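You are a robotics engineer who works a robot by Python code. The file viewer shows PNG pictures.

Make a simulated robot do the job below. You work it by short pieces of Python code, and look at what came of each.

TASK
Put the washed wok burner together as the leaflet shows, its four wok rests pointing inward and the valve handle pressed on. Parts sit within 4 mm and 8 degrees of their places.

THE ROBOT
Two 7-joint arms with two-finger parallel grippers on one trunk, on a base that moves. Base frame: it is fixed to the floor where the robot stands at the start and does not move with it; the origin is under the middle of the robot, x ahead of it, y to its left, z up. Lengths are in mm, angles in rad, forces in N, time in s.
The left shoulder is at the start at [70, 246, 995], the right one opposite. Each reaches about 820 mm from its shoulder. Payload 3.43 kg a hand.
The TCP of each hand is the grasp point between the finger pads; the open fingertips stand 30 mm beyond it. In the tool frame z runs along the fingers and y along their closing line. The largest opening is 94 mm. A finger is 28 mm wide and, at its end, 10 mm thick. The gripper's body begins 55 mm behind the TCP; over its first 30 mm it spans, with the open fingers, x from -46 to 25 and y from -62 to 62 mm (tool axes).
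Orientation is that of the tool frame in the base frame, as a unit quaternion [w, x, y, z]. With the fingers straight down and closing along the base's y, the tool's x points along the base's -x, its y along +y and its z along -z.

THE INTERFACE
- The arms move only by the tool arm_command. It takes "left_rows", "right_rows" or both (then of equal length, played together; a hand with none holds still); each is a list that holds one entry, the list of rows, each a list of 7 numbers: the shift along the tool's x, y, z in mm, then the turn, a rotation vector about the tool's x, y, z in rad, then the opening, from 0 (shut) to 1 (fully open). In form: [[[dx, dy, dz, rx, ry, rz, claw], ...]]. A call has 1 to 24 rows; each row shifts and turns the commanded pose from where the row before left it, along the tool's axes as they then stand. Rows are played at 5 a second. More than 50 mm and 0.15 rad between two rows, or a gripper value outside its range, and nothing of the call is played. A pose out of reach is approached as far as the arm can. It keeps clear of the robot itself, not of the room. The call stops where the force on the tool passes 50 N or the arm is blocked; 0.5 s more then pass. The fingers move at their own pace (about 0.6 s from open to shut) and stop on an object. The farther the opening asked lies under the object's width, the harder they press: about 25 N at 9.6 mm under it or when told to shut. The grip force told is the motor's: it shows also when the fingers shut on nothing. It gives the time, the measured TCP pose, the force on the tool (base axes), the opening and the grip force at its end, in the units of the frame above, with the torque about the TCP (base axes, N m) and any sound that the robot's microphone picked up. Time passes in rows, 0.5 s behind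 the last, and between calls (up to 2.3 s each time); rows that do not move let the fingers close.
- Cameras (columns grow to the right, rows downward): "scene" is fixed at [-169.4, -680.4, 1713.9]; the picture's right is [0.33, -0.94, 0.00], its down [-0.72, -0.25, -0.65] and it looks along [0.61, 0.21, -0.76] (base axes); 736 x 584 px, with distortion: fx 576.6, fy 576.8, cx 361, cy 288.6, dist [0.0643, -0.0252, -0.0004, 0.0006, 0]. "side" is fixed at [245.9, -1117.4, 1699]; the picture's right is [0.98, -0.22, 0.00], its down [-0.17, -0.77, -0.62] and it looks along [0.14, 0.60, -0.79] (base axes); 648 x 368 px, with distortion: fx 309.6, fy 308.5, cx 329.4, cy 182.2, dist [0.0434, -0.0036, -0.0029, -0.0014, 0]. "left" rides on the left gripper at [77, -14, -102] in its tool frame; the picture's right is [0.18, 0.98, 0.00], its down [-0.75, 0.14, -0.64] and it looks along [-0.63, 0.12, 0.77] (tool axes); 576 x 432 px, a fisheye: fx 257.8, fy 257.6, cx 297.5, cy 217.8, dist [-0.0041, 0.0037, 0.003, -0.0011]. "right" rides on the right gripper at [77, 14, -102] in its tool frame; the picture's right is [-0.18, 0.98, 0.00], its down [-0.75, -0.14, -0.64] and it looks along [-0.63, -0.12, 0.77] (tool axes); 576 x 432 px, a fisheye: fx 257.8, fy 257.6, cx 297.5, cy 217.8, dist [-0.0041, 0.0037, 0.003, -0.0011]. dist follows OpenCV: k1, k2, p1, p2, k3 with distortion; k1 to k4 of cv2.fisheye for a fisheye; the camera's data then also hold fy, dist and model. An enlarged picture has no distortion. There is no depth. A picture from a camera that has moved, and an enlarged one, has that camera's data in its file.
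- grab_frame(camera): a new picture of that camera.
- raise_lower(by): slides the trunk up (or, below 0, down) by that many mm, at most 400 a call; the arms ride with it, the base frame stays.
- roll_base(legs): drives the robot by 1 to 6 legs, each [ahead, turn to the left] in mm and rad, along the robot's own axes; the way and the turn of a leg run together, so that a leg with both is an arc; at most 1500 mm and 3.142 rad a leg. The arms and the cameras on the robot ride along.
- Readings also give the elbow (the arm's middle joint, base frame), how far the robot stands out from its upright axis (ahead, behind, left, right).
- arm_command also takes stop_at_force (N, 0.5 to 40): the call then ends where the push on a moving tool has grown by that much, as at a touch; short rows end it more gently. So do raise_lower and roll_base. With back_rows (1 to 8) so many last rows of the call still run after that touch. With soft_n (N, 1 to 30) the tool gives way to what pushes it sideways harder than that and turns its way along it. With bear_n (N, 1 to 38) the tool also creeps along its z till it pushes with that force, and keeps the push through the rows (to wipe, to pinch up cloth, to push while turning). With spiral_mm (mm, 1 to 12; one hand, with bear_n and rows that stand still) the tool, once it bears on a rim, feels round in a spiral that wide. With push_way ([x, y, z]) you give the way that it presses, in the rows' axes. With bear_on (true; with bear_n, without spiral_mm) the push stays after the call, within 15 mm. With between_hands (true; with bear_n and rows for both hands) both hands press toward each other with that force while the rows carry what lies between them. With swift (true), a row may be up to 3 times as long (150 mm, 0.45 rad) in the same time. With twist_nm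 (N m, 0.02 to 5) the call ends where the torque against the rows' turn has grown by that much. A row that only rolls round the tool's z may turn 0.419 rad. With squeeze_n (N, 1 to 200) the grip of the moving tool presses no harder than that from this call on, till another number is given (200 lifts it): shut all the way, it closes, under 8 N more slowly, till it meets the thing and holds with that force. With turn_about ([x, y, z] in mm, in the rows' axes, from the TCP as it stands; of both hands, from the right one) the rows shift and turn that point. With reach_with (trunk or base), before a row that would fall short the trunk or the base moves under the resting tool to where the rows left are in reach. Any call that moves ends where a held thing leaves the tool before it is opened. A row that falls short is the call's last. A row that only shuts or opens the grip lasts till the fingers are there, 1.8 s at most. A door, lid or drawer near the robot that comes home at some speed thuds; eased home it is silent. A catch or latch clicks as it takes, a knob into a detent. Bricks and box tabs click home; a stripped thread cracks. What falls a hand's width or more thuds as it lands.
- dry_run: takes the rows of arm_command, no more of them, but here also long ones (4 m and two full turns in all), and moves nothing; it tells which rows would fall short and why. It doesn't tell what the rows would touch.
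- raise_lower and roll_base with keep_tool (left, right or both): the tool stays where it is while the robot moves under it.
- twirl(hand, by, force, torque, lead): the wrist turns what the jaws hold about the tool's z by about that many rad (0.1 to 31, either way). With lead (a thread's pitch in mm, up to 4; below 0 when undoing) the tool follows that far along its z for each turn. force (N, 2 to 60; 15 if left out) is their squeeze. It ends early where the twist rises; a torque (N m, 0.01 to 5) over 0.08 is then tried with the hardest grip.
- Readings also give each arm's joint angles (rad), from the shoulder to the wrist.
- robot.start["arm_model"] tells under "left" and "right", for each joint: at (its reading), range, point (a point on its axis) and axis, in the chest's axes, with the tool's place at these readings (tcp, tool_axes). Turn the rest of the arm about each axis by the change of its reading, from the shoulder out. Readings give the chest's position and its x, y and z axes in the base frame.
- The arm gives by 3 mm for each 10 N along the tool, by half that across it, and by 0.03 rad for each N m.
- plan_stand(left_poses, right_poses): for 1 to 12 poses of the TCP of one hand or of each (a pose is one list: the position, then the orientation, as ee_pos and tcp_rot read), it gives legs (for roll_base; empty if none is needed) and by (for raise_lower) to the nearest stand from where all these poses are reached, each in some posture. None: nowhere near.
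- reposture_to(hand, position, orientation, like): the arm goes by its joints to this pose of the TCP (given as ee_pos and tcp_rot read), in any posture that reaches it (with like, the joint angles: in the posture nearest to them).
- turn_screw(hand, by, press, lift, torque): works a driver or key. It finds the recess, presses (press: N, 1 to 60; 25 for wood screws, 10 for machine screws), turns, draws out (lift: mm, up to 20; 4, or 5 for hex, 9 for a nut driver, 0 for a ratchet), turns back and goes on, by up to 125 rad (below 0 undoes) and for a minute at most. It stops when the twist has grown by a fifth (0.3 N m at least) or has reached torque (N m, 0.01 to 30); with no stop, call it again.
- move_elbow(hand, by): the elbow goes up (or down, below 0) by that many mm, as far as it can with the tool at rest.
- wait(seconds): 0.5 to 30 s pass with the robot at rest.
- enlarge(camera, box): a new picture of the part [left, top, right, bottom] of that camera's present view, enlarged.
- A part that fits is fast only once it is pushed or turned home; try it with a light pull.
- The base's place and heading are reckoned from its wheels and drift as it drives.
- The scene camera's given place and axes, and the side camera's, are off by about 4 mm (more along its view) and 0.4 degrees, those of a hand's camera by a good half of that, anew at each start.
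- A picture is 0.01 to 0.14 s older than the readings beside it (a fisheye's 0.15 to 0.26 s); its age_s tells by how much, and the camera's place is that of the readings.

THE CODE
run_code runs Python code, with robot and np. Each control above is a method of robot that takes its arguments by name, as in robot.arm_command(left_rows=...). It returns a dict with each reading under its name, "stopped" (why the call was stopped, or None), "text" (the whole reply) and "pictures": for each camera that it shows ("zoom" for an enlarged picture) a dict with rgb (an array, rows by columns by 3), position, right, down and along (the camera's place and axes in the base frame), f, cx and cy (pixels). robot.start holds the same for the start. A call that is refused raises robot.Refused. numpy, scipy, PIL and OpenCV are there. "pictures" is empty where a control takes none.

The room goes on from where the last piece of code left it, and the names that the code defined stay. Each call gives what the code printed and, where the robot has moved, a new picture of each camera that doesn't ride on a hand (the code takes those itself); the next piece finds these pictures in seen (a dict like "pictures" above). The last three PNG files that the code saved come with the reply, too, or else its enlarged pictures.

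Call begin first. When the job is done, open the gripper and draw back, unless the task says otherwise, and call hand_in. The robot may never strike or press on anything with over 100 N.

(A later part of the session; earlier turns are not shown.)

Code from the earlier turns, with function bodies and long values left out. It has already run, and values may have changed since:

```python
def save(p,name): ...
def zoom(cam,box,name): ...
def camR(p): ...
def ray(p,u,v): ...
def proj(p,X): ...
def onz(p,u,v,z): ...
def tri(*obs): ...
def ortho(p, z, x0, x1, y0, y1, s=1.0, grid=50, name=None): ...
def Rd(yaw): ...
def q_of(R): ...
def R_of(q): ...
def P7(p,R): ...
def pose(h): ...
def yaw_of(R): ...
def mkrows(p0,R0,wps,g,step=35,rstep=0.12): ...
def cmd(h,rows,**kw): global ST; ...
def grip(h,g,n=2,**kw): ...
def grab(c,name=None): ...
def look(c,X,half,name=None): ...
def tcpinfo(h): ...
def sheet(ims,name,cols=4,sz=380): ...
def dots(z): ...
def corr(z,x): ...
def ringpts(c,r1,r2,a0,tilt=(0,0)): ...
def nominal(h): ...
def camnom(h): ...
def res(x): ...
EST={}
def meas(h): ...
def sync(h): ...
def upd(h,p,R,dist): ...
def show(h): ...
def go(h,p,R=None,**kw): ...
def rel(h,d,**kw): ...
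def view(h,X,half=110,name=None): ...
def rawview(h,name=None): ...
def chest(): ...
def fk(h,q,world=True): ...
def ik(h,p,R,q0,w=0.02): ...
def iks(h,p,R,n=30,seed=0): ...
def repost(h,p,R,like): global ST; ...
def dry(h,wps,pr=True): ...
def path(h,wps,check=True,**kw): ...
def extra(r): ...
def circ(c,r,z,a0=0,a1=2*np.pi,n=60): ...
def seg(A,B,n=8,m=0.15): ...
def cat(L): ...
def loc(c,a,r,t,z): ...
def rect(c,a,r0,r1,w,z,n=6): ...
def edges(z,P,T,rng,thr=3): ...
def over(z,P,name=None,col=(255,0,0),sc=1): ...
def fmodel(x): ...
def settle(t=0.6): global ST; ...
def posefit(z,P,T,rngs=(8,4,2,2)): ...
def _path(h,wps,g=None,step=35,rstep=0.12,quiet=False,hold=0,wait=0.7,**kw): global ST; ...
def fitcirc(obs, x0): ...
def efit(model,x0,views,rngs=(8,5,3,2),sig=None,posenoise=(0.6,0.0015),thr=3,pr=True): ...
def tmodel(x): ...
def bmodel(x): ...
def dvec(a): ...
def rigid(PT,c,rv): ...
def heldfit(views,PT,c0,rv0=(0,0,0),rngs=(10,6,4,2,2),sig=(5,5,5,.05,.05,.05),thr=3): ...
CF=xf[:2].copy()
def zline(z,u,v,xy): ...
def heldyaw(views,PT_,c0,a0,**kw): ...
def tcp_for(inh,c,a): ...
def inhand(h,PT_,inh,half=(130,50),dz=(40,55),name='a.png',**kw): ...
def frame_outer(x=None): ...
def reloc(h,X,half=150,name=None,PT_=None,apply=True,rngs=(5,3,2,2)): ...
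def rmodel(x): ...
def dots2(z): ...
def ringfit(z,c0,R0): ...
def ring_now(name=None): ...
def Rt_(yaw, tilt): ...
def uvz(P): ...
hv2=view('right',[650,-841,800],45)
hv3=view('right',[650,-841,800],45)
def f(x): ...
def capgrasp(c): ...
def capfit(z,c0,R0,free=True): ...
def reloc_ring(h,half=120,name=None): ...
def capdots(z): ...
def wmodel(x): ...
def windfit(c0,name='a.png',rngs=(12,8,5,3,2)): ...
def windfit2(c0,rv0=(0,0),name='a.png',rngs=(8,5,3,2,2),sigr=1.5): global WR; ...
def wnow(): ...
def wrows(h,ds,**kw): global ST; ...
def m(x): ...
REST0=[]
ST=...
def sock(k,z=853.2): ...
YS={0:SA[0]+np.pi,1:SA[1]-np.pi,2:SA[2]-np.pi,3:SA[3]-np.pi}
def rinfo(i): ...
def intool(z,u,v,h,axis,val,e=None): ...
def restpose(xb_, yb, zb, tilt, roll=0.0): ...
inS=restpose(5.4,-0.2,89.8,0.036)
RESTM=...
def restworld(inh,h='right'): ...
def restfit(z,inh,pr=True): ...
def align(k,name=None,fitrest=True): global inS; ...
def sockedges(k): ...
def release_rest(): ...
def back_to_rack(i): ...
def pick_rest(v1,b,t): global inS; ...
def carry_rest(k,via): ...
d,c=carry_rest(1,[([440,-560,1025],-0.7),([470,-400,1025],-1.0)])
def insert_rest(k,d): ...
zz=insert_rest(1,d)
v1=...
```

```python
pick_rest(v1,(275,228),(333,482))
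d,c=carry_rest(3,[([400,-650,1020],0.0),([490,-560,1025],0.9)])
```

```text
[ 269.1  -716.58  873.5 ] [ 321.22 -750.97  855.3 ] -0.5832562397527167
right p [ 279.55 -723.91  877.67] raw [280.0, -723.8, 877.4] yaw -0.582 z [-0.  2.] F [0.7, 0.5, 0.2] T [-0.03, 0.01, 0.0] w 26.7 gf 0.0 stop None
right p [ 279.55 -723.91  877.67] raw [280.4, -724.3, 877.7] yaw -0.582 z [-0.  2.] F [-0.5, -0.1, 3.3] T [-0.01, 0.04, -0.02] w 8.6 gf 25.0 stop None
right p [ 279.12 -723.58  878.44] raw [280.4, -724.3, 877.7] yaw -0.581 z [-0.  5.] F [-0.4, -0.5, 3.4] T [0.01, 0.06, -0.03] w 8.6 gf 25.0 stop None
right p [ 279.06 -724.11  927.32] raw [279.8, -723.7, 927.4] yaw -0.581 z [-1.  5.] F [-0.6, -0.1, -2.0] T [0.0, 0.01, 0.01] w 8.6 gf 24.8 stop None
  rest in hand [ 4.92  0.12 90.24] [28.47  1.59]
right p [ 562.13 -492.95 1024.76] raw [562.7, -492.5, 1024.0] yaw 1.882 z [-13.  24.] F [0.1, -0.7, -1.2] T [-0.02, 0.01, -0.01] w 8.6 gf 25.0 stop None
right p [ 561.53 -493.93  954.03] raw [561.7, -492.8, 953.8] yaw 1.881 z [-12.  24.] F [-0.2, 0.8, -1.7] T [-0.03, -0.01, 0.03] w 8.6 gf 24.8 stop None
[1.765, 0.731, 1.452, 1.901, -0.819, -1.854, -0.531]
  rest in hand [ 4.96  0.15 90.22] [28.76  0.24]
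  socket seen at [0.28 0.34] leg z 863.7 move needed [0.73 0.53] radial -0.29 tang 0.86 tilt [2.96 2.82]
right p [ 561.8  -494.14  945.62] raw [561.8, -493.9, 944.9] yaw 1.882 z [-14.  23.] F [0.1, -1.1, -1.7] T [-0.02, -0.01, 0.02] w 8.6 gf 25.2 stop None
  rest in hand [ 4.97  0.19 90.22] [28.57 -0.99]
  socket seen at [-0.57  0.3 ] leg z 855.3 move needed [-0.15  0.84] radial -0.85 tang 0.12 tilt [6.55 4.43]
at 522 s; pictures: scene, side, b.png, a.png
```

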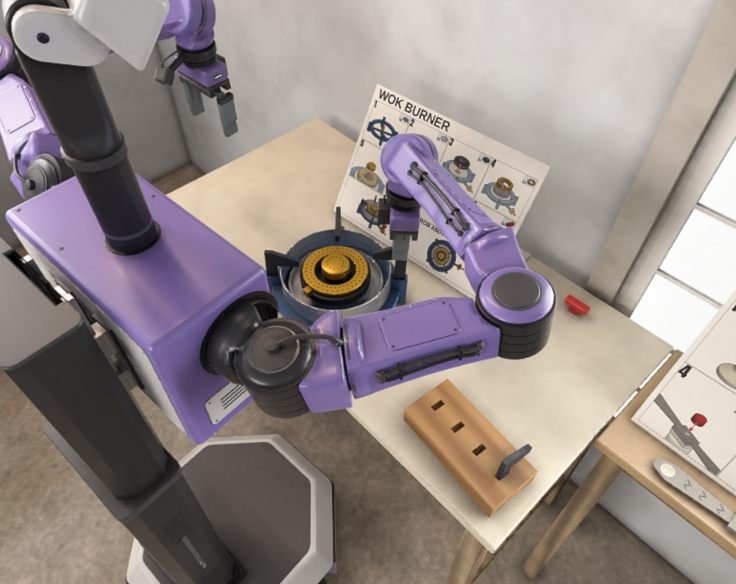

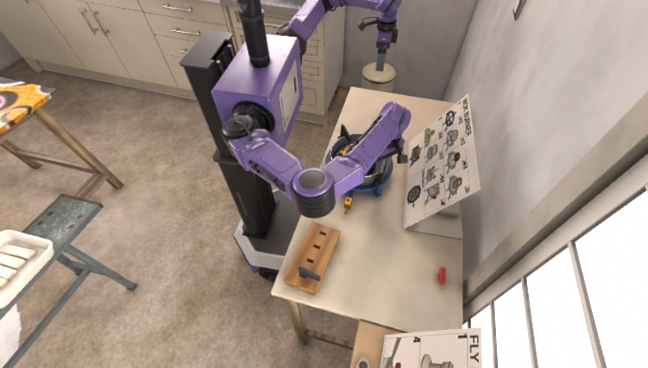

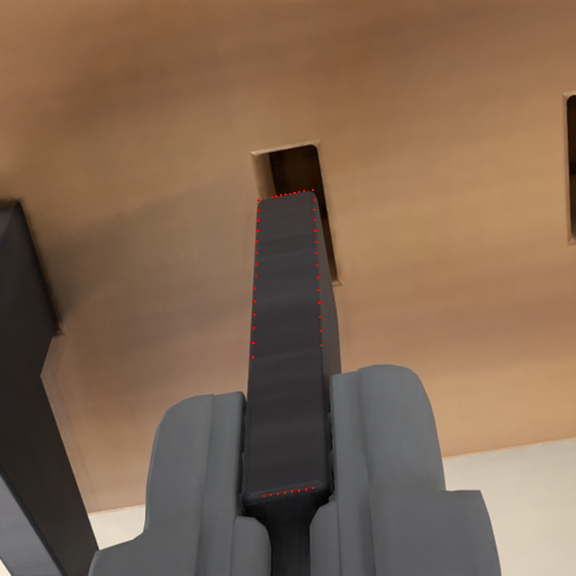

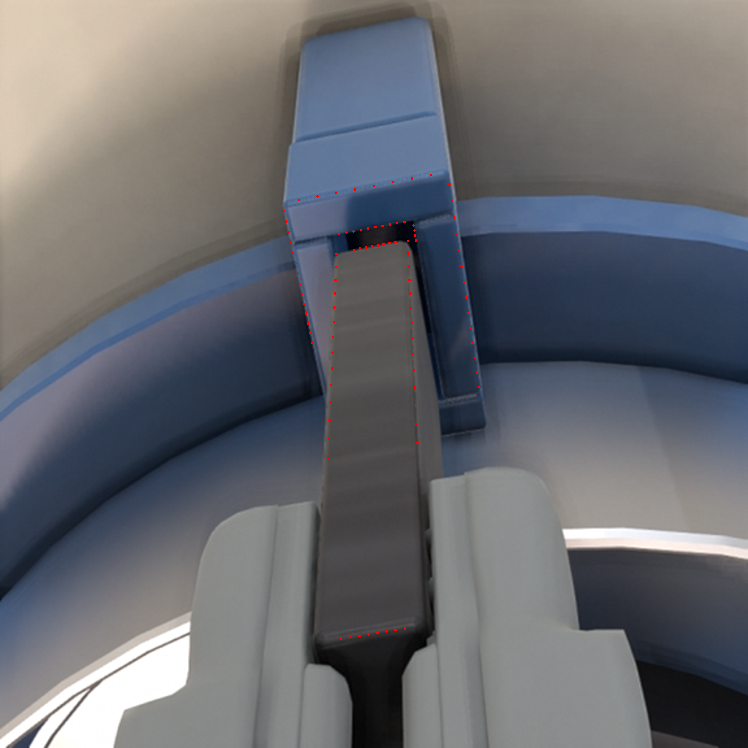

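```python
zz=insert_rest(3,d)
if zz<832:
    release_rest()
    z=view('right',sock(3,880),90,'b.png')
    v1=back_to_rack(3)
```

```text
right p [ 561.4  -492.53  936.  ] raw [561.8, -492.3, 936.2] yaw 1.873 z [-9. 25.] F [-1.0, -3.0, -1.6] T [-0.22, -0.01, 0.02] w 8.6 gf 25.0 stop None
leg z 845.6869493882336
  >> stopped in row 15 (right hand): the force on the tool changed by as much as was asked; the commanded pose now lies on the row's line, as far along as the tool got
right p [ 562.41 -493.27  920.94] raw [562.9, -493.5, 921.6] yaw 1.877 z [-11.  21.] F [-0.5, -2.0, -1.1] T [-0.21, -0.05, -0.05] w 8.6 gf 25.2 stop STOP
leg z 830.6335295820815
right p [ 562.33 -493.29  920.93] raw [562.9, -493.5, 921.6] yaw 1.879 z [-10.  21.] F [1.0, -3.4, 0.4] T [-0.26, -0.05, 0.0] w 8.6 gf 24.4 stop None
right p [ 562.33 -493.29  920.93] raw [561.6, -491.2, 920.9] yaw 1.879 z [-10.  21.] F [-0.3, 0.3, -0.2] T [0.01, 0.01, -0.01] w 24.5 gf 0.1 stop None
right p [ 561.22 -492.08  965.33] raw [562.4, -491.9, 964.5] yaw 1.880 z [-13.  29.] F [-0.6, 0.6, 0.0] T [0.0, 0.02, 0.0] w 24.5 gf 0.1 stop None
  [resync right [-0.07  2.97 -3.21] [-4.92 -3.29  4.11] ]
right p [ 250.56 -762.34  956.79] raw [250.7, -761.2, 957.5] yaw -0.564 z [5. 2.] F [-0.4, 0.3, -0.3] T [-0.02, 0.03, 0.0] w 30.6 gf 0.0 stop None
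  [resync right [ 0.58 -2.91  2.63] [ 3.81 -1.5  -4.93] ]
right p [ 251.21 -768.23  920.63] raw [250.9, -767.9, 921.1] yaw -0.555 z [-1. -4.] F [-0.7, -0.6, 0.0] T [-0.02, 0.01, -0.02] w 30.6 gf 0.0 stop None
[2.229, 2.222, 1.131, 2.265, -0.878, -2.428, 1.183]
[[273.76 227.47]
 [327.52 490.97]]
at 543 s; pictures: scene, side, c.png, b.png, a.png
```

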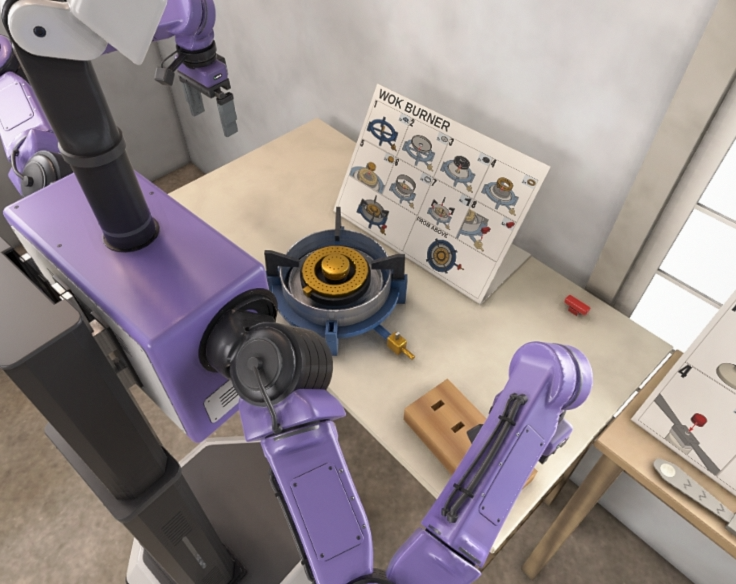

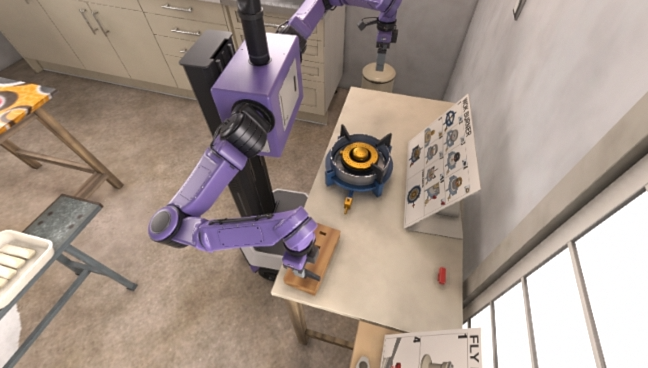

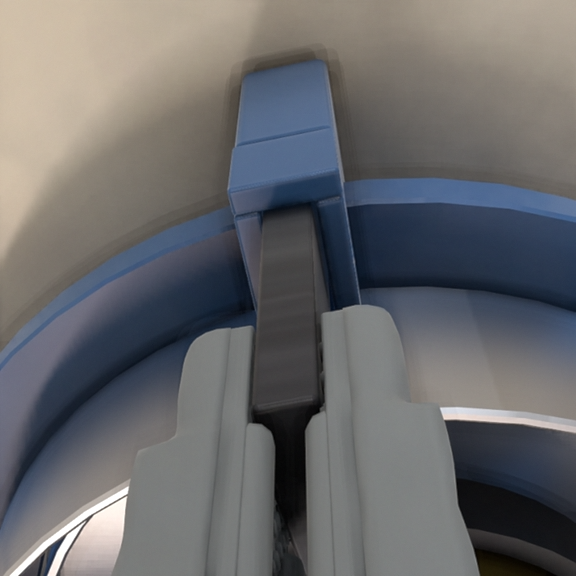

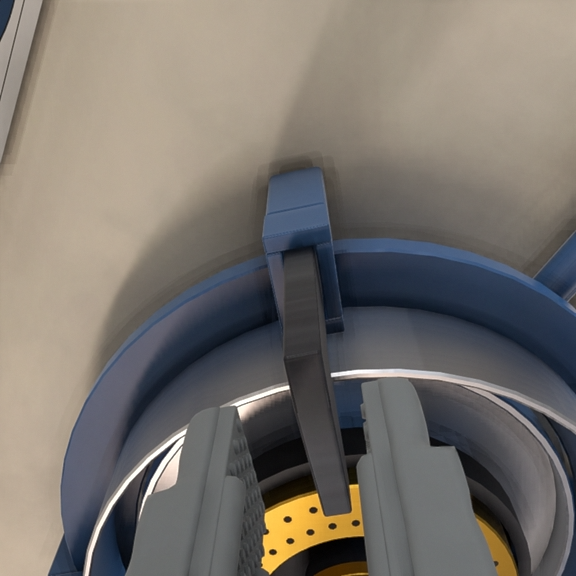

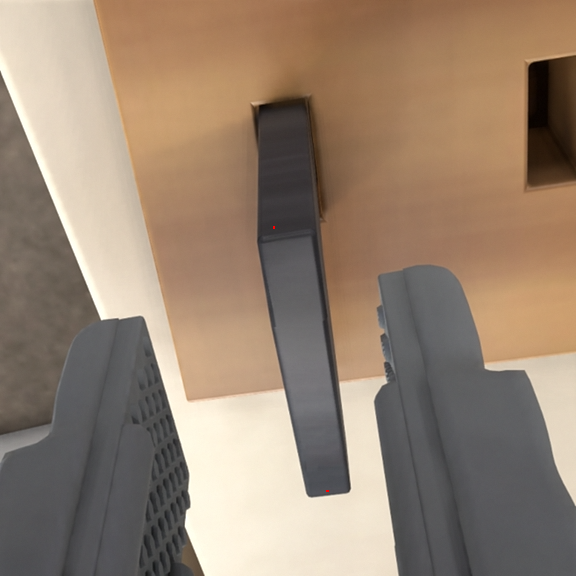

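```python
pick_rest(v1,(287,235),(329,493))
d,c=carry_rest(2,[([380,-660,1020],-0.3),([430,-520,1025],0.1)])
```

```text
[ 242.23 -758.    873.5 ] [ 294.5  -792.55  855.3 ] -0.5840593890417112
right p [ 252.45 -764.91  877.82] raw [252.7, -764.0, 877.4] yaw -0.588 z [-1. -2.] F [0.2, 0.2, -0.1] T [-0.03, -0.04, 0.02] w 26.4 gf 0.0 stop None
right p [ 252.45 -764.91  877.82] raw [252.7, -764.0, 877.4] yaw -0.588 z [-1. -2.] F [0.5, -0.5, 0.6] T [-0.04, -0.01, 0.0] w 8.7 gf 25.0 stop None
right p [ 252.33 -765.    877.67] raw [252.7, -764.0, 877.4] yaw -0.592 z [-2. -3.] F [-0.2, -0.5, 0.5] T [0.0, 0.02, -0.01] w 8.7 gf 24.5 stop None
right p [ 251.77 -765.13  927.61] raw [251.7, -764.9, 928.0] yaw -0.592 z [-3. -3.] F [0.0, -1.1, -2.2] T [0.01, -0.03, 0.01] w 8.7 gf 24.7 stop None
  rest in hand [ 5.3   0.16 89.78] [32.9   2.11]
  [resync right [-1.87  1.08  2.21] [-3.7  -4.33 -3.52] ]
right p [ 404.21 -412.87 1027.21] raw [404.5, -412.7, 1026.9] yaw 0.312 z [34. 17.] F [0.1, 0.1, -2.4] T [0.02, 0.04, -0.04] w 8.7 gf 25.7 stop None
right p [ 406.78 -413.81  953.23] raw [408.0, -413.7, 952.2] yaw 0.310 z [27. 12.] F [0.2, -0.6, -1.3] T [0.0, 0.01, -0.02] w 8.7 gf 24.3 stop None
[1.904, 0.841, 1.388, 2.51, -0.89, -1.696, 1.447]
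  rest in hand [ 5.25  0.14 89.77] [29.59  2.25]
  socket seen at [-0.3   0.49] leg z 863.4 move needed [-0.76  0.34] radial 0.62 tang -0.56 tilt [ 0.09 -1.28]
right p [ 408.1  -413.4   947.32] raw [407.7, -413.5, 947.5] yaw 0.311 z [26. 13.] F [-0.4, 0.4, -1.1] T [0.0, 0.03, 0.0] w 8.7 gf 24.8 stop None
  rest in hand [ 5.26  0.13 89.76] [29.49  2.18]
  socket seen at [ 0.25 -0.03] leg z 857.5 move needed [-1.42 -0.64] radial 1.54 tang 0.18 tilt [ 1.23 -1.96]
at 563 s; pictures: scene, side, b.png, a.png
```

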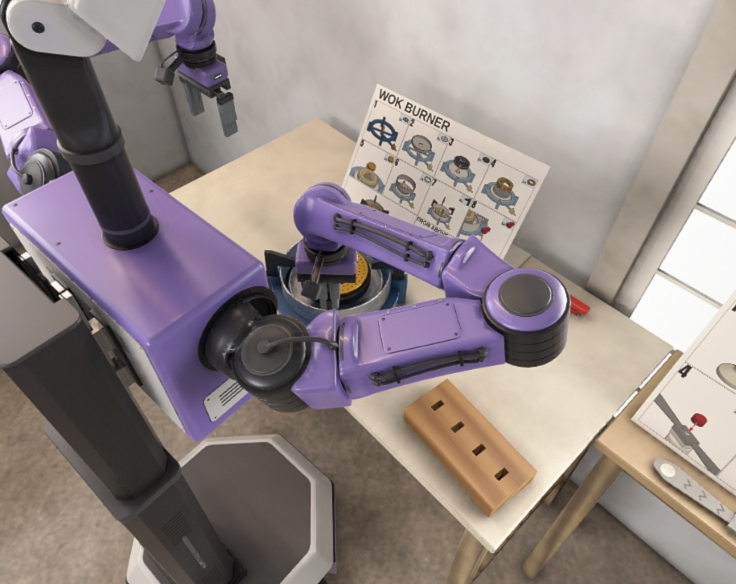

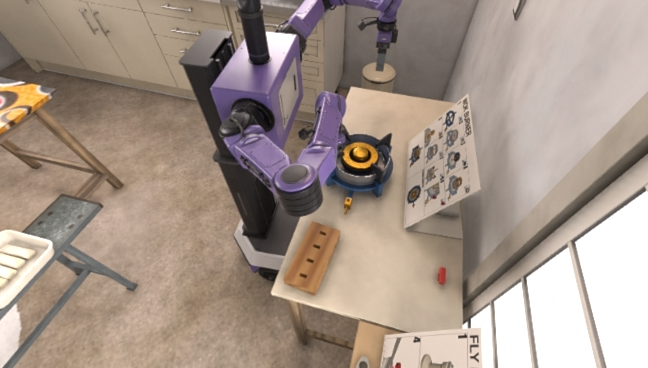

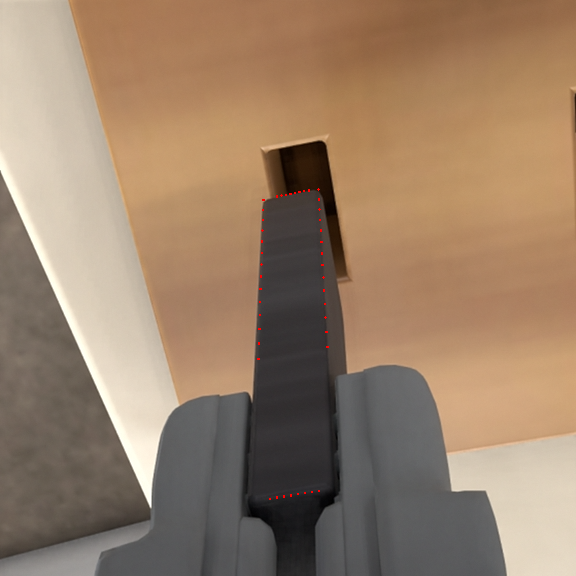

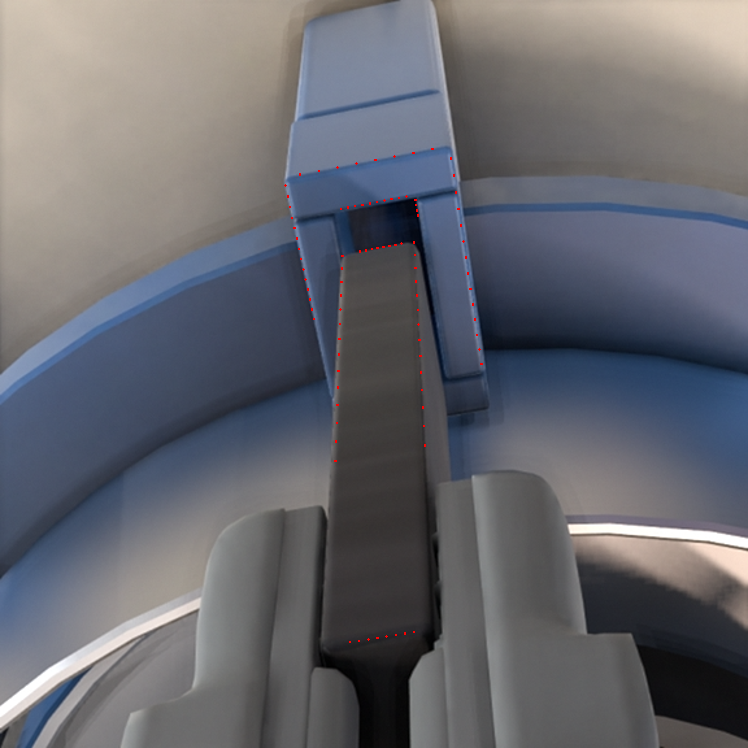

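```python
wrows('right',[[0.5,0.2,5]]*5)
ST=robot.raise_lower(by=100,keep_tool='right');extra(ST);settle();sync('right');sync('left');show('right');print(ST['right_joint angles'])
p,R=tcp_for(inS,sock(2,865),YS[2])
r=go('right',p,R,step=5,stop_at_force=4);print(ST['right_joint angles'])
d,c=align(2)
wrows('right',[np.r_[d/3,(857-c[2])/3]]*3)
d,c=align(2,'a.png')
```

```text
right p [ 408.55 -412.56  971.59] raw [408.9, -412.1, 971.6] yaw 0.311 z [24. 14.] F [0.2, 0.6, -1.2] T [-0.03, 0.01, -0.01] w 8.7 gf 24.9 stop None
right p [ 408.4  -413.24  971.49] raw [408.7, -413.1, 971.5] yaw 0.311 z [24. 14.] F [0.5, 0.4, -2.1] T [-0.01, 0.03, 0.0] w 8.7 gf 25.6 stop None
[1.709, 0.805, 1.243, 2.489, -1.241, -1.595, 1.456]
right p [ 406.1  -413.23  955.62] raw [405.4, -413.1, 955.4] yaw 0.306 z [30. 10.] F [0.1, -0.4, -1.8] T [-0.01, 0.01, 0.01] w 8.7 gf 25.1 stop None
[1.681, 0.796, 1.206, 2.489, -1.319, -1.574, 1.473]
  rest in hand [ 5.22  0.2  89.75] [29.36  1.15]
  socket seen at [-0.28  0.19] leg z 865.7 move needed [-0.34 -0.37] radial 0.44 tang 0.25 tilt [-2.83  0.27]
right p [ 406.61 -415.46  947.03] raw [406.1, -415.4, 946.8] yaw 0.305 z [33.  7.] F [0.5, -0.1, -2.3] T [0.01, 0.0, -0.01] w 8.7 gf 25.3 stop None
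  rest in hand [ 5.27  0.15 89.74] [28.98  1.44]
  socket seen at [ 0.38 -0.87] leg z 857.2 move needed [-0.36  1.05] radial 0.03 tang -1.11 tilt [-5.53  2.61]
at 572 s; pictures: scene, side, a.png
```

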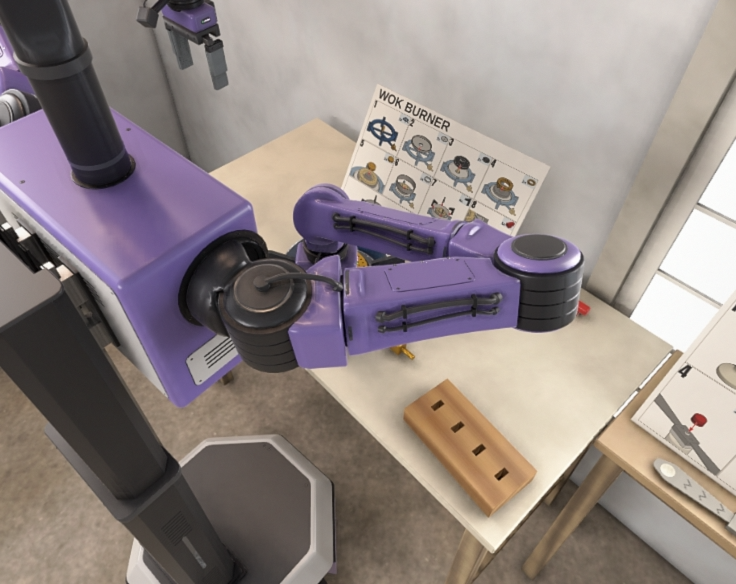

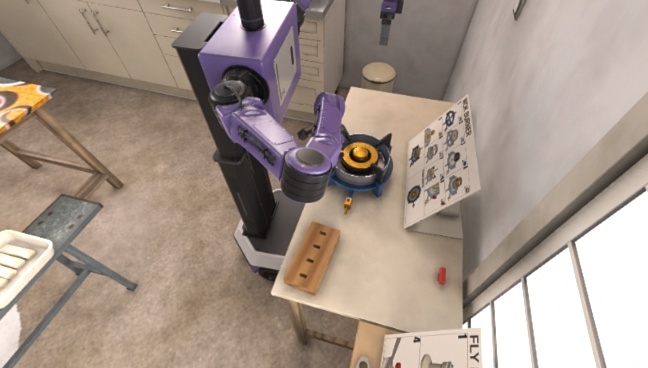

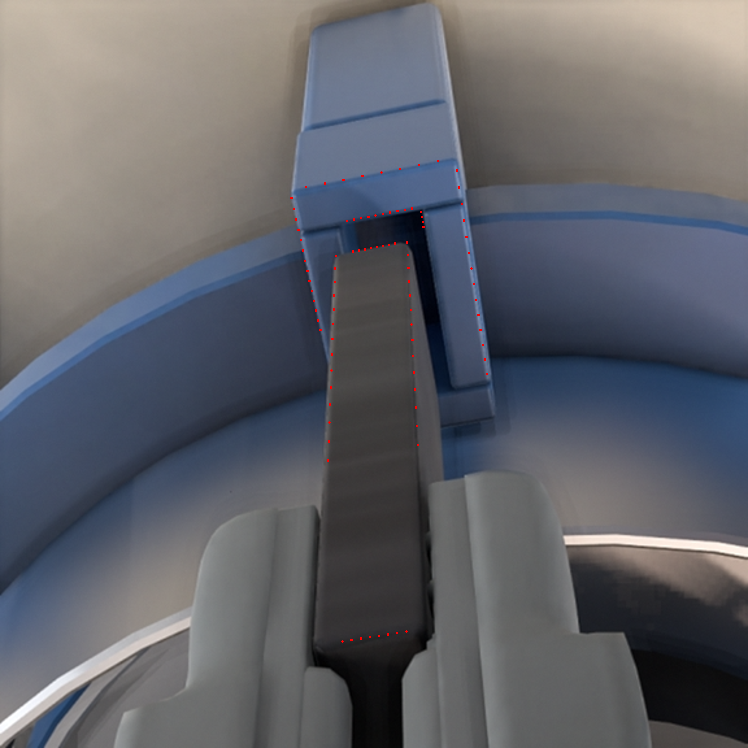

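```python
wrows('right',[np.r_[d*0.4,-0.8]]*2)
d,c=align(2)
if np.linalg.norm(d)>0.9:
    wrows('right',[np.r_[d*0.35,0]]*2);d,c=align(2)
zz=insert_rest(2,d)
if zz<832:
    release_rest()
    z=view('right',sock(2,880),90,'b.png')
```

```text
right p [ 405.36 -412.96  945.46] raw [406.2, -412.4, 945.7] yaw 0.305 z [33.  8.] F [-0.7, -0.1, -1.3] T [0.01, -0.01, 0.01] w 8.7 gf 25.3 stop None
  rest in hand [ 5.22  0.15 89.72] [29.46  2.37]
  socket seen at [-0.63  0.36] leg z 855.6 move needed [-0.18 -0.34] radial 0.27 tang 0.27 tilt [-5.57  2.66]
right p [ 405.85 -413.82  933.52] raw [406.1, -413.5, 933.9] yaw 0.305 z [31. 10.] F [-1.2, 1.8, -1.8] T [0.06, 0.04, -0.02] w 8.7 gf 24.7 stop None
leg z 843.6695561236901
  >> stopped in row 14 (right hand): the force on the tool changed by as much as was asked; the commanded pose now lies on the row's line, as far along as the tool got
right p [ 406.34 -413.02  920.2 ] raw [406.8, -412.4, 920.4] yaw 0.303 z [28.  6.] F [-1.6, -0.3, 0.4] T [-0.12, 0.16, -0.02] w 8.7 gf 25.3 stop STOP
leg z 830.365926525486
right p [ 406.41 -413.11  920.18] raw [406.9, -412.5, 920.4] yaw 0.303 z [27.  6.] F [-2.4, -0.4, -0.5] T [-0.08, 0.25, 0.0] w 8.7 gf 25.6 stop None
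right p [ 406.41 -413.11  920.18] raw [407.6, -412.6, 919.5] yaw 0.303 z [27.  6.] F [0.7, 0.1, -1.4] T [-0.03, 0.01, -0.04] w 24.5 gf 0.0 stop None
right p [ 406.71 -412.    964.97] raw [406.6, -412.0, 964.5] yaw 0.306 z [36. 10.] F [-0.3, 0.4, -0.1] T [-0.01, -0.01, 0.01] w 24.5 gf 0.2 stop None
at 586 s; pictures: scene, side, c.png, b.png
```

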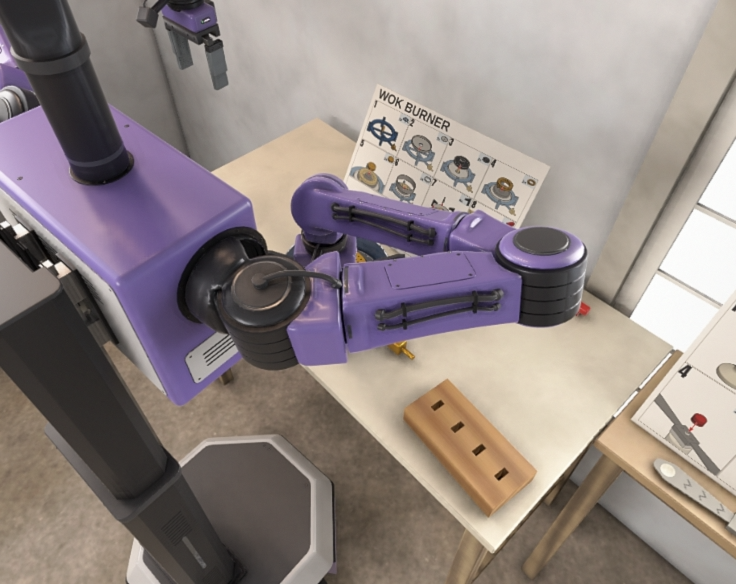

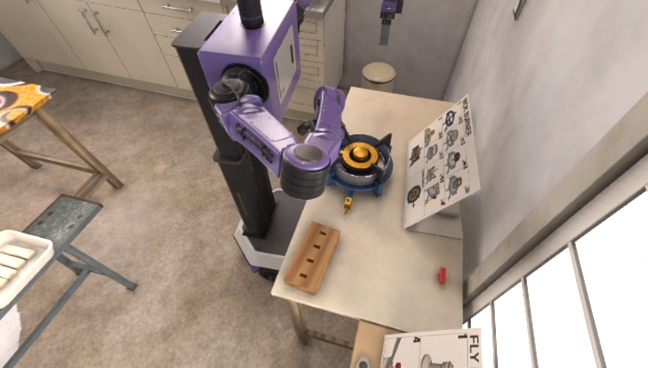

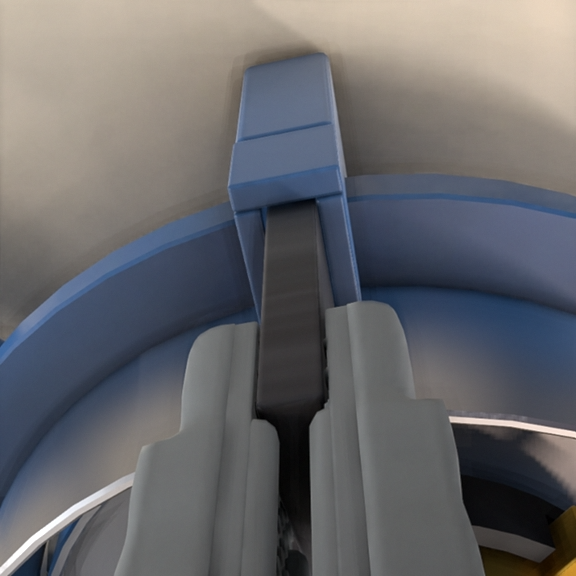

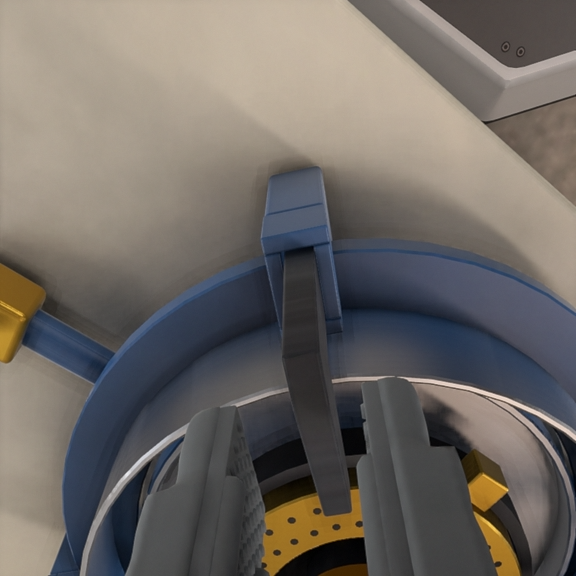

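```python
path('right',[(EST['right']['p']+[10,0,45],None),([470,-590,1010],0.3)],g=1.0)
ST=robot.raise_lower(by=-200,keep_tool='both');extra(ST);settle();sync('right');sync('left');show('right');show('left');print(ST['right_joint angles'],ST['chest position'])
XS=np.array([444.5,-530.5,828.])
STV=[]
for yaw,p in [(1.093,[444,-535,905]),(0.2,[440,-560,905]),(1.9,[420,-545,915]),(1.093,[420,-580,900])]:
    go('right',[p[0],p[1],max(p[2],940)],yaw,rstep=0.14,quiet=True,g=0.7)
    go('right',p,yaw,step=12,stop_at_force=4)
    STV.append(view('right',XS,36))
sheet(STV,'a.png',2,576)
```

```text
right p [ 470.73 -590.19 1009.21] raw [470.7, -590.3, 1008.4] yaw 0.299 z [-0.  1.] F [-0.8, 0.3, -1.3] T [0.01, 0.01, 0.02] w 93.9 gf 0.0 stop None
right p [ 471.74 -589.76 1008.46] raw [471.3, -590.4, 1008.8] yaw 0.299 z [-0.  2.] F [-0.1, -0.2, -0.3] T [0.04, -0.01, -0.02] w 93.9 gf 0.1 stop None
left p [ 682.15  -59.82 1158.95] raw [681.7, -59.4, 1158.9] yaw -0.396 z [ 4. -1.] F [-0.1, -0.3, 0.6] T [-0.02, -0.06, -0.02] w 94.0 gf 0.0 stop None
[2.213, 1.087, 1.386, 2.009, -0.323, -2.253, 1.059] [184.3, -206.2, 1021.3]
right p [ 443.83 -535.03  905.7 ] raw [444.7, -534.7, 907.2] yaw 1.092 z [-1. -3.] F [-0.7, -0.1, -0.3] T [0.0, -0.01, 0.01] w 66.0 gf 0.0 stop None
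right p [ 440.31 -559.95  904.61] raw [441.6, -559.1, 904.1] yaw 0.199 z [0. 1.] F [-0.5, -0.1, -1.0] T [0.03, 0.02, 0.02] w 66.0 gf 0.1 stop None
right p [ 420.14 -544.73  915.59] raw [421.2, -544.8, 915.8] yaw 1.901 z [-1.  1.] F [-0.4, -0.7, -0.1] T [-0.01, 0.01, 0.01] w 66.0 gf 0.0 stop None
right p [ 420.17 -580.82  899.27] raw [420.7, -581.0, 898.5] yaw 1.090 z [0. 1.] F [0.6, -0.1, 0.3] T [-0.03, -0.03, 0.02] w 66.0 gf 0.0 stop None
at 615 s; pictures: scene, side, a.png
```

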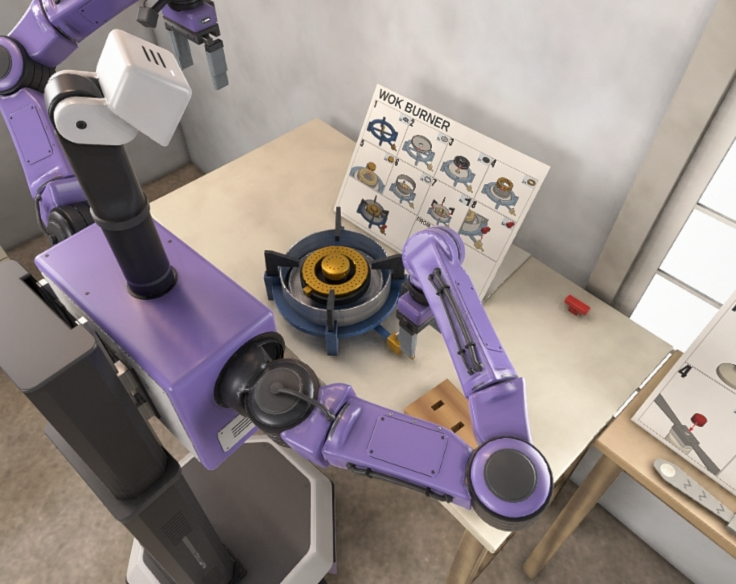

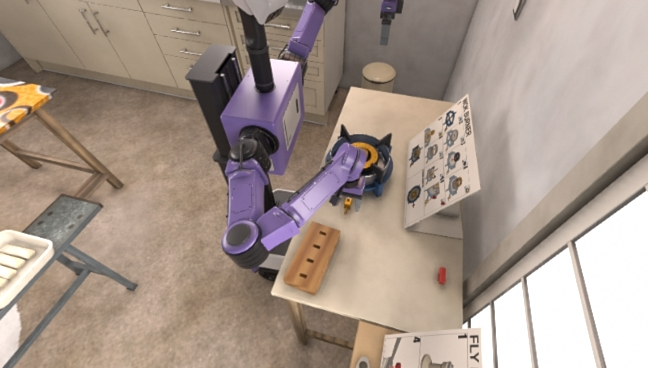

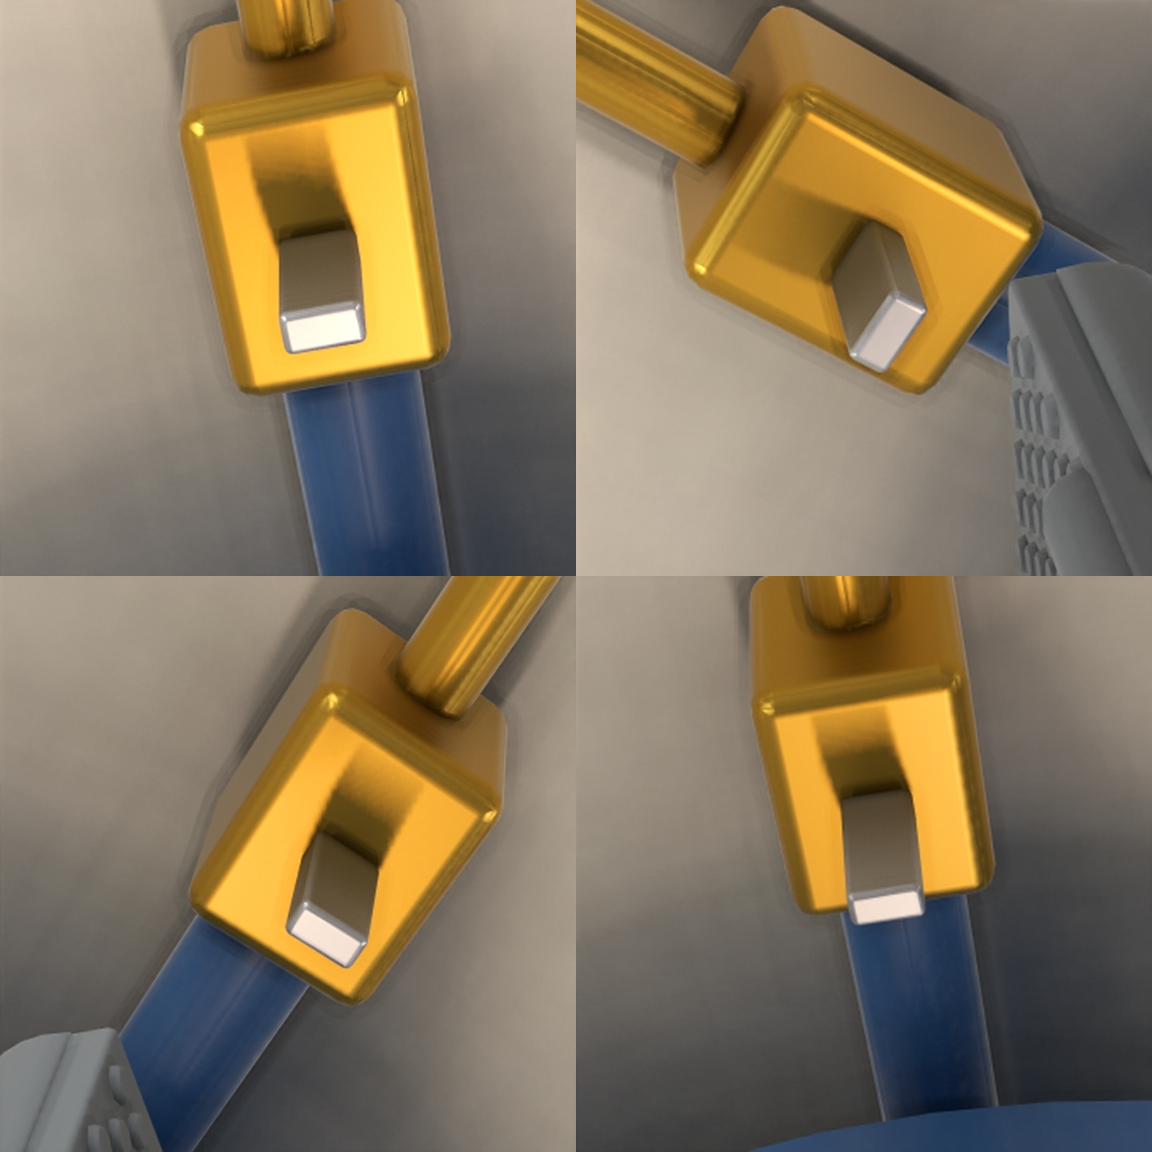

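```python
XT,er=tri((STV[0],323,331),(STV[1],312,335),(STV[2],326,363),(STV[3],310,332));print(XT,er)
cs=[onz(STV[0],u,v,XT[2]) for u,v in [(286,319),(357,311),(361,340),(290,350)]];print(np.array(cs));print(np.linalg.norm(cs[1]-cs[0]),np.linalg.norm(cs[2]-cs[1]),np.arctan2(*(cs[1]-cs[0])[[1,0]]))
print('base',tri((STV[0],279,239),(STV[1],256,276),(STV[2],324,255),(STV[3],265,222)),tri((STV[0],355,229),(STV[1],293,220),(STV[2],378,288),(STV[3],335,214)))
print('radial',np.linalg.norm(XT[:2]-CF),np.arctan2(*(XT[:2]-CF)[[1,0]]))
print('handle',tri((hv3,322,378),(hv2,290,345)))
path('right',[([420,-600,940],0.8),([500,-720,930],0.0),([615,-825,880],Rt_(-0.5,0.2))],g=0.85)
hv4=view('right',[652,-841,795],45)
go('right',[600,-850,880],Rt_(0.2,0.2))
hv5=view('right',[652,-841,795],45)
go('right',[630,-800,880],Rt_(-1.1,0.22))
hv6=view('right',[652,-841,795],45)
sheet([hv3,hv4,hv5,hv6],'a.png',2,576)
```

```text
[ 443.64 -529.97  836.4 ] [0.1, 0.2, 0.3, 0.6]
[[ 445.74 -533.2   836.4 ]
 [ 439.99 -529.75  836.4 ]
 [ 441.42 -527.16  836.4 ]
 [ 447.36 -530.47  836.4 ]]
6.703335266145523 2.9690537806805204 2.601175086005024
base (array([ 445.97, -533.34,  818.26]), [0.4, 0.2, 0.3, 0.5]) (array([ 439.44, -530.05,  818.66]), [0.1, 0.3, 0.9, 1.0])
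radial 173.63695445640727 -2.051931788630089
handle (array([ 649.94, -839.8 ,  812.35]), [2.0, 2.0])
right p [ 615.03 -824.91  879.97] raw [614.6, -825.6, 879.8] yaw -0.500 z [174. -96.] F [0.5, 0.5, -1.3] T [-0.01, 0.0, 0.0] w 79.8 gf 0.0 stop None
right p [ 600.08 -850.68  880.2 ] raw [600.8, -850.0, 880.4] yaw 0.198 z [193.  38.] F [0.1, 0.3, 0.9] T [-0.01, 0.03, -0.02] w 79.8 gf 0.1 stop None
right p [ 629.94 -799.62  881.5 ] raw [629.8, -799.6, 881.8] yaw -1.097 z [  96. -194.] F [0.0, -0.4, 0.2] T [0.01, 0.0, -0.01] w 79.8 gf 0.0 stop None
at 625 s; pictures: scene, side, a.png
```

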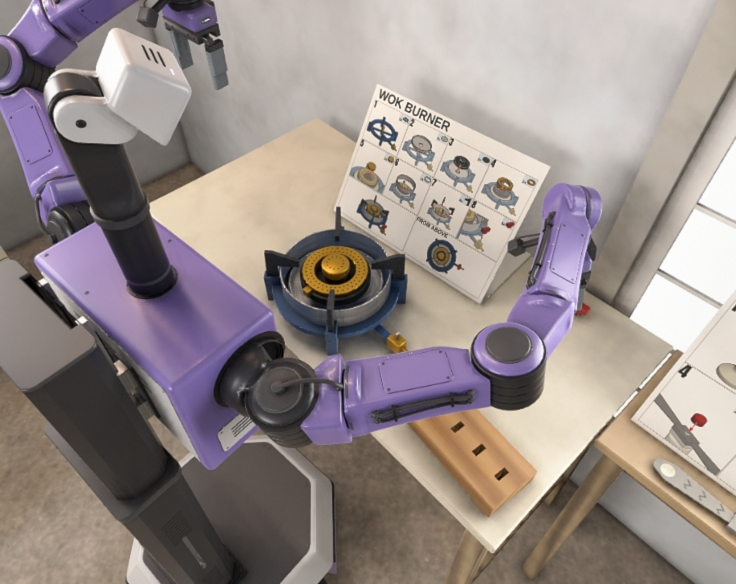

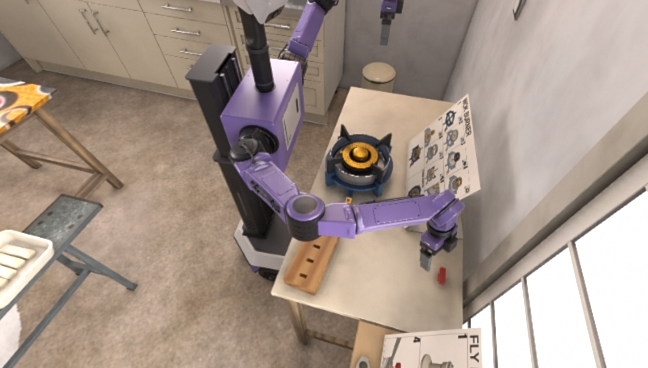

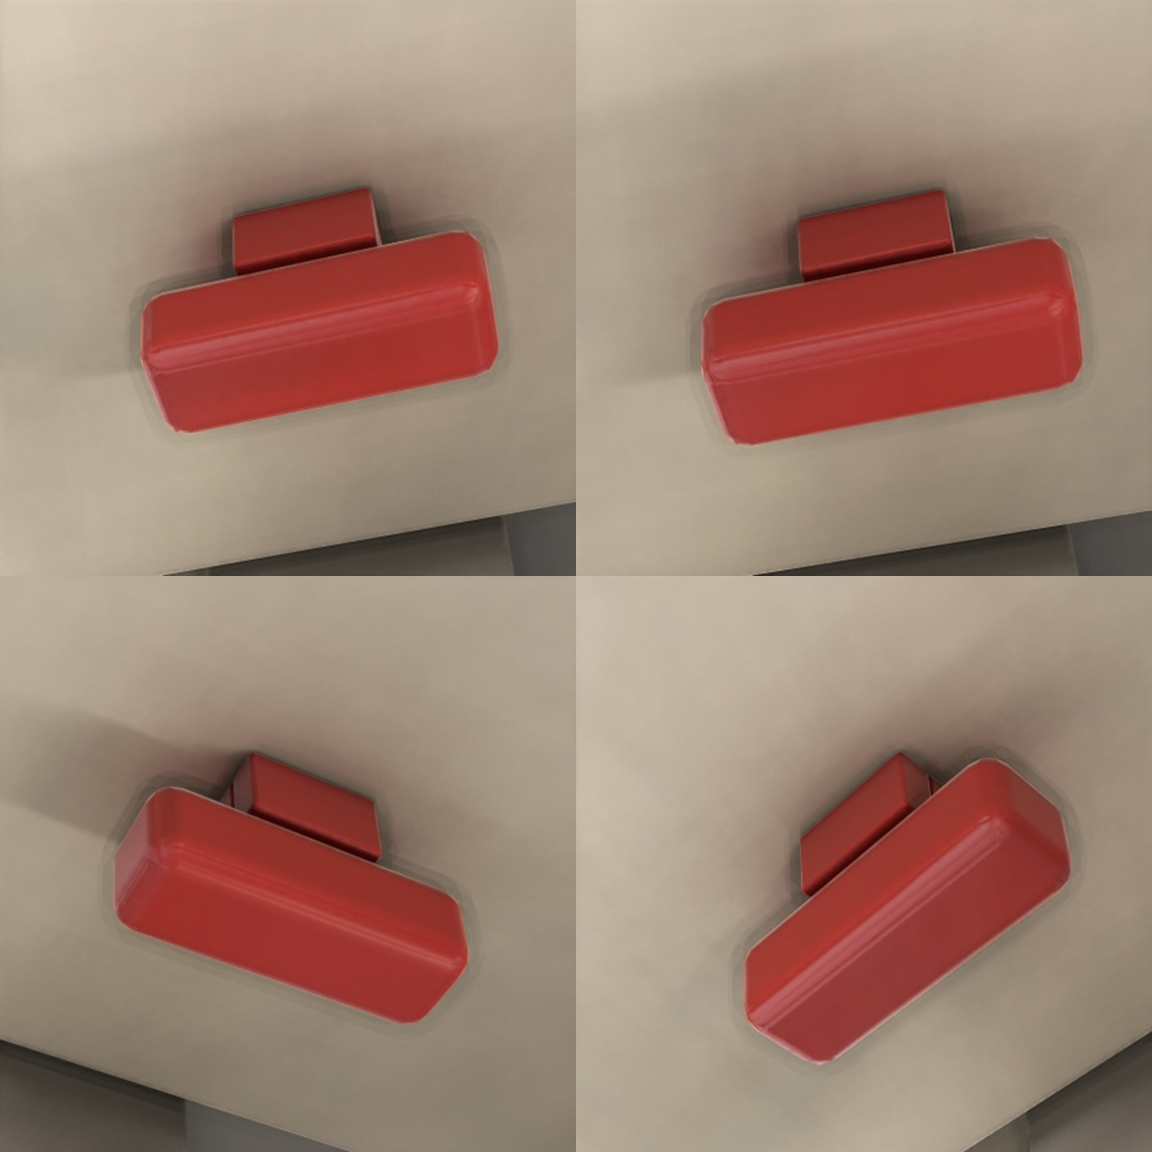

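```python
HV=[hv3,hv4,hv5,hv6]
a_=tri((hv3,233,218),(hv4,223,218),(hv5,252,176),(hv6,225,261));b_=tri((hv3,369,188),(hv4,368,190),(hv5,374,223),(hv6,326,176));print(a_,b_,np.linalg.norm(a_[0]-b_[0]),np.arctan2(*(b_[0]-a_[0])[[1,0]]))
print('wall top',tri((hv3,238,266),(hv4,228,271),(hv5,250,231),(hv6,230,317)),tri((hv3,376,235),(hv4,375,241),(hv5,379,279),(hv6,335,228)))
print('top front corners',tri((hv3,155,358),(hv4,139,369),(hv5,166,272),(hv6,178,440)),tri((hv3,472,290),(hv4,480,302),(hv5,461,378),(hv6,419,247)))
print('top back corners',tri((hv3,180,431),(hv4,162,443),(hv5,126,349),(hv6,245,487)),tri((hv3,488,368),(hv4,496,381),(hv5,410,446),(hv6,486,314)))
print('bar bottom front',tri((hv3,157,295),(hv4,143,299),(hv5,170,211),(hv6,176,380)),tri((hv3,465,231),(hv4,470,238),(hv5,452,320),(hv6,410,183)))
```

```text
(array([ 642.21, -847.02,  780.69]), [0.9, 0.3, 0.6, 0.8]) (array([ 651.5 , -828.93,  780.45]), [0.7, 0.4, 1.0, 1.1]) 20.335870196617005 1.0966851008658638
wall top (array([ 642.94, -847.38,  791.76]), [0.6, 0.5, 0.3, 0.9]) (array([ 651.99, -829.05,  791.62]), [0.7, 0.2, 0.6, 1.1])
top front corners (array([ 638.29, -859.16,  806.39]), [0.5, 0.3, 0.8, 0.8]) (array([ 658.22, -818.64,  806.37]), [0.7, 0.2, 1.3, 1.1])
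top back corners (array([ 649.69, -864.74,  807.83]), [0.6, 0.2, 0.4, 0.8]) (array([ 669.82, -824.24,  808.06]), [0.6, 0.7, 0.8, 1.6])
bar bottom front (array([ 637.72, -858.33,  794.21]), [0.7, 0.8, 0.4, 1.4]) (array([ 658.25, -818.24,  793.78]), [0.7, 0.1, 0.9, 1.1])
at 625 s; pictures: none, as the robot has not moved
```

```python
def hshape(s):
    # X long axis, Y toward the camera side (+), Z up; origin boss bottom centre
    bw,bd,y1,z1,y2,z2=s
    return cat([seg([-bw,bd,0],[bw,bd,0],12,0.1),seg([-bw,bd,0],[-bw,bd,11],8,0.15),seg([bw,bd,0],[bw,bd,11],8,0.15),
      seg([-21,y1,z1],[-12,y1,z1],6,0.05),seg([12,y1,z1],[21,y1,z1],6,0.05),seg([-20,y2,z2],[20,y2,z2],16,0.02)])
def hm(x): return rigid(hshape([x[4],8,x[5],x[6],x[7],x[8]]),x[:3],[0,0,x[3]])
xhd,HVc=efit(hm,[654,-841.7,780,1.11,10.1,7.4,13.6,-7,28.3],HV,rngs=(12,8,4,2,2),sig=(1,1,0.5,.05,.3,.3,1,.3,1))
HS=hshape([xhd[4],8,*xhd[5:9]])
sheet([over(z,hm(xhd)[0]) for z in HVc],'a.png',2,576)
aH=xhd[3];RH_=Rt_(aH-np.pi/2,0.2)
pg=np.r_[xhd[:2],800.3]-21.5*RH_[:,2]
print(dry('right',[(pg+[0,0,40],RH_),(pg,RH_)]))
```

```text
fit [ 654.148 -841.722  780.117    1.107   10.527    7.402   13.353   -6.942   27.494] 
 sd [0.406 0.359 0.437 0.001 0.031 0.211 0.304 0.258 0.32 ] med 0.16 n 224
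every row is in reach
every row is in reach
at 625 s; pictures: scene, side, a.png
```

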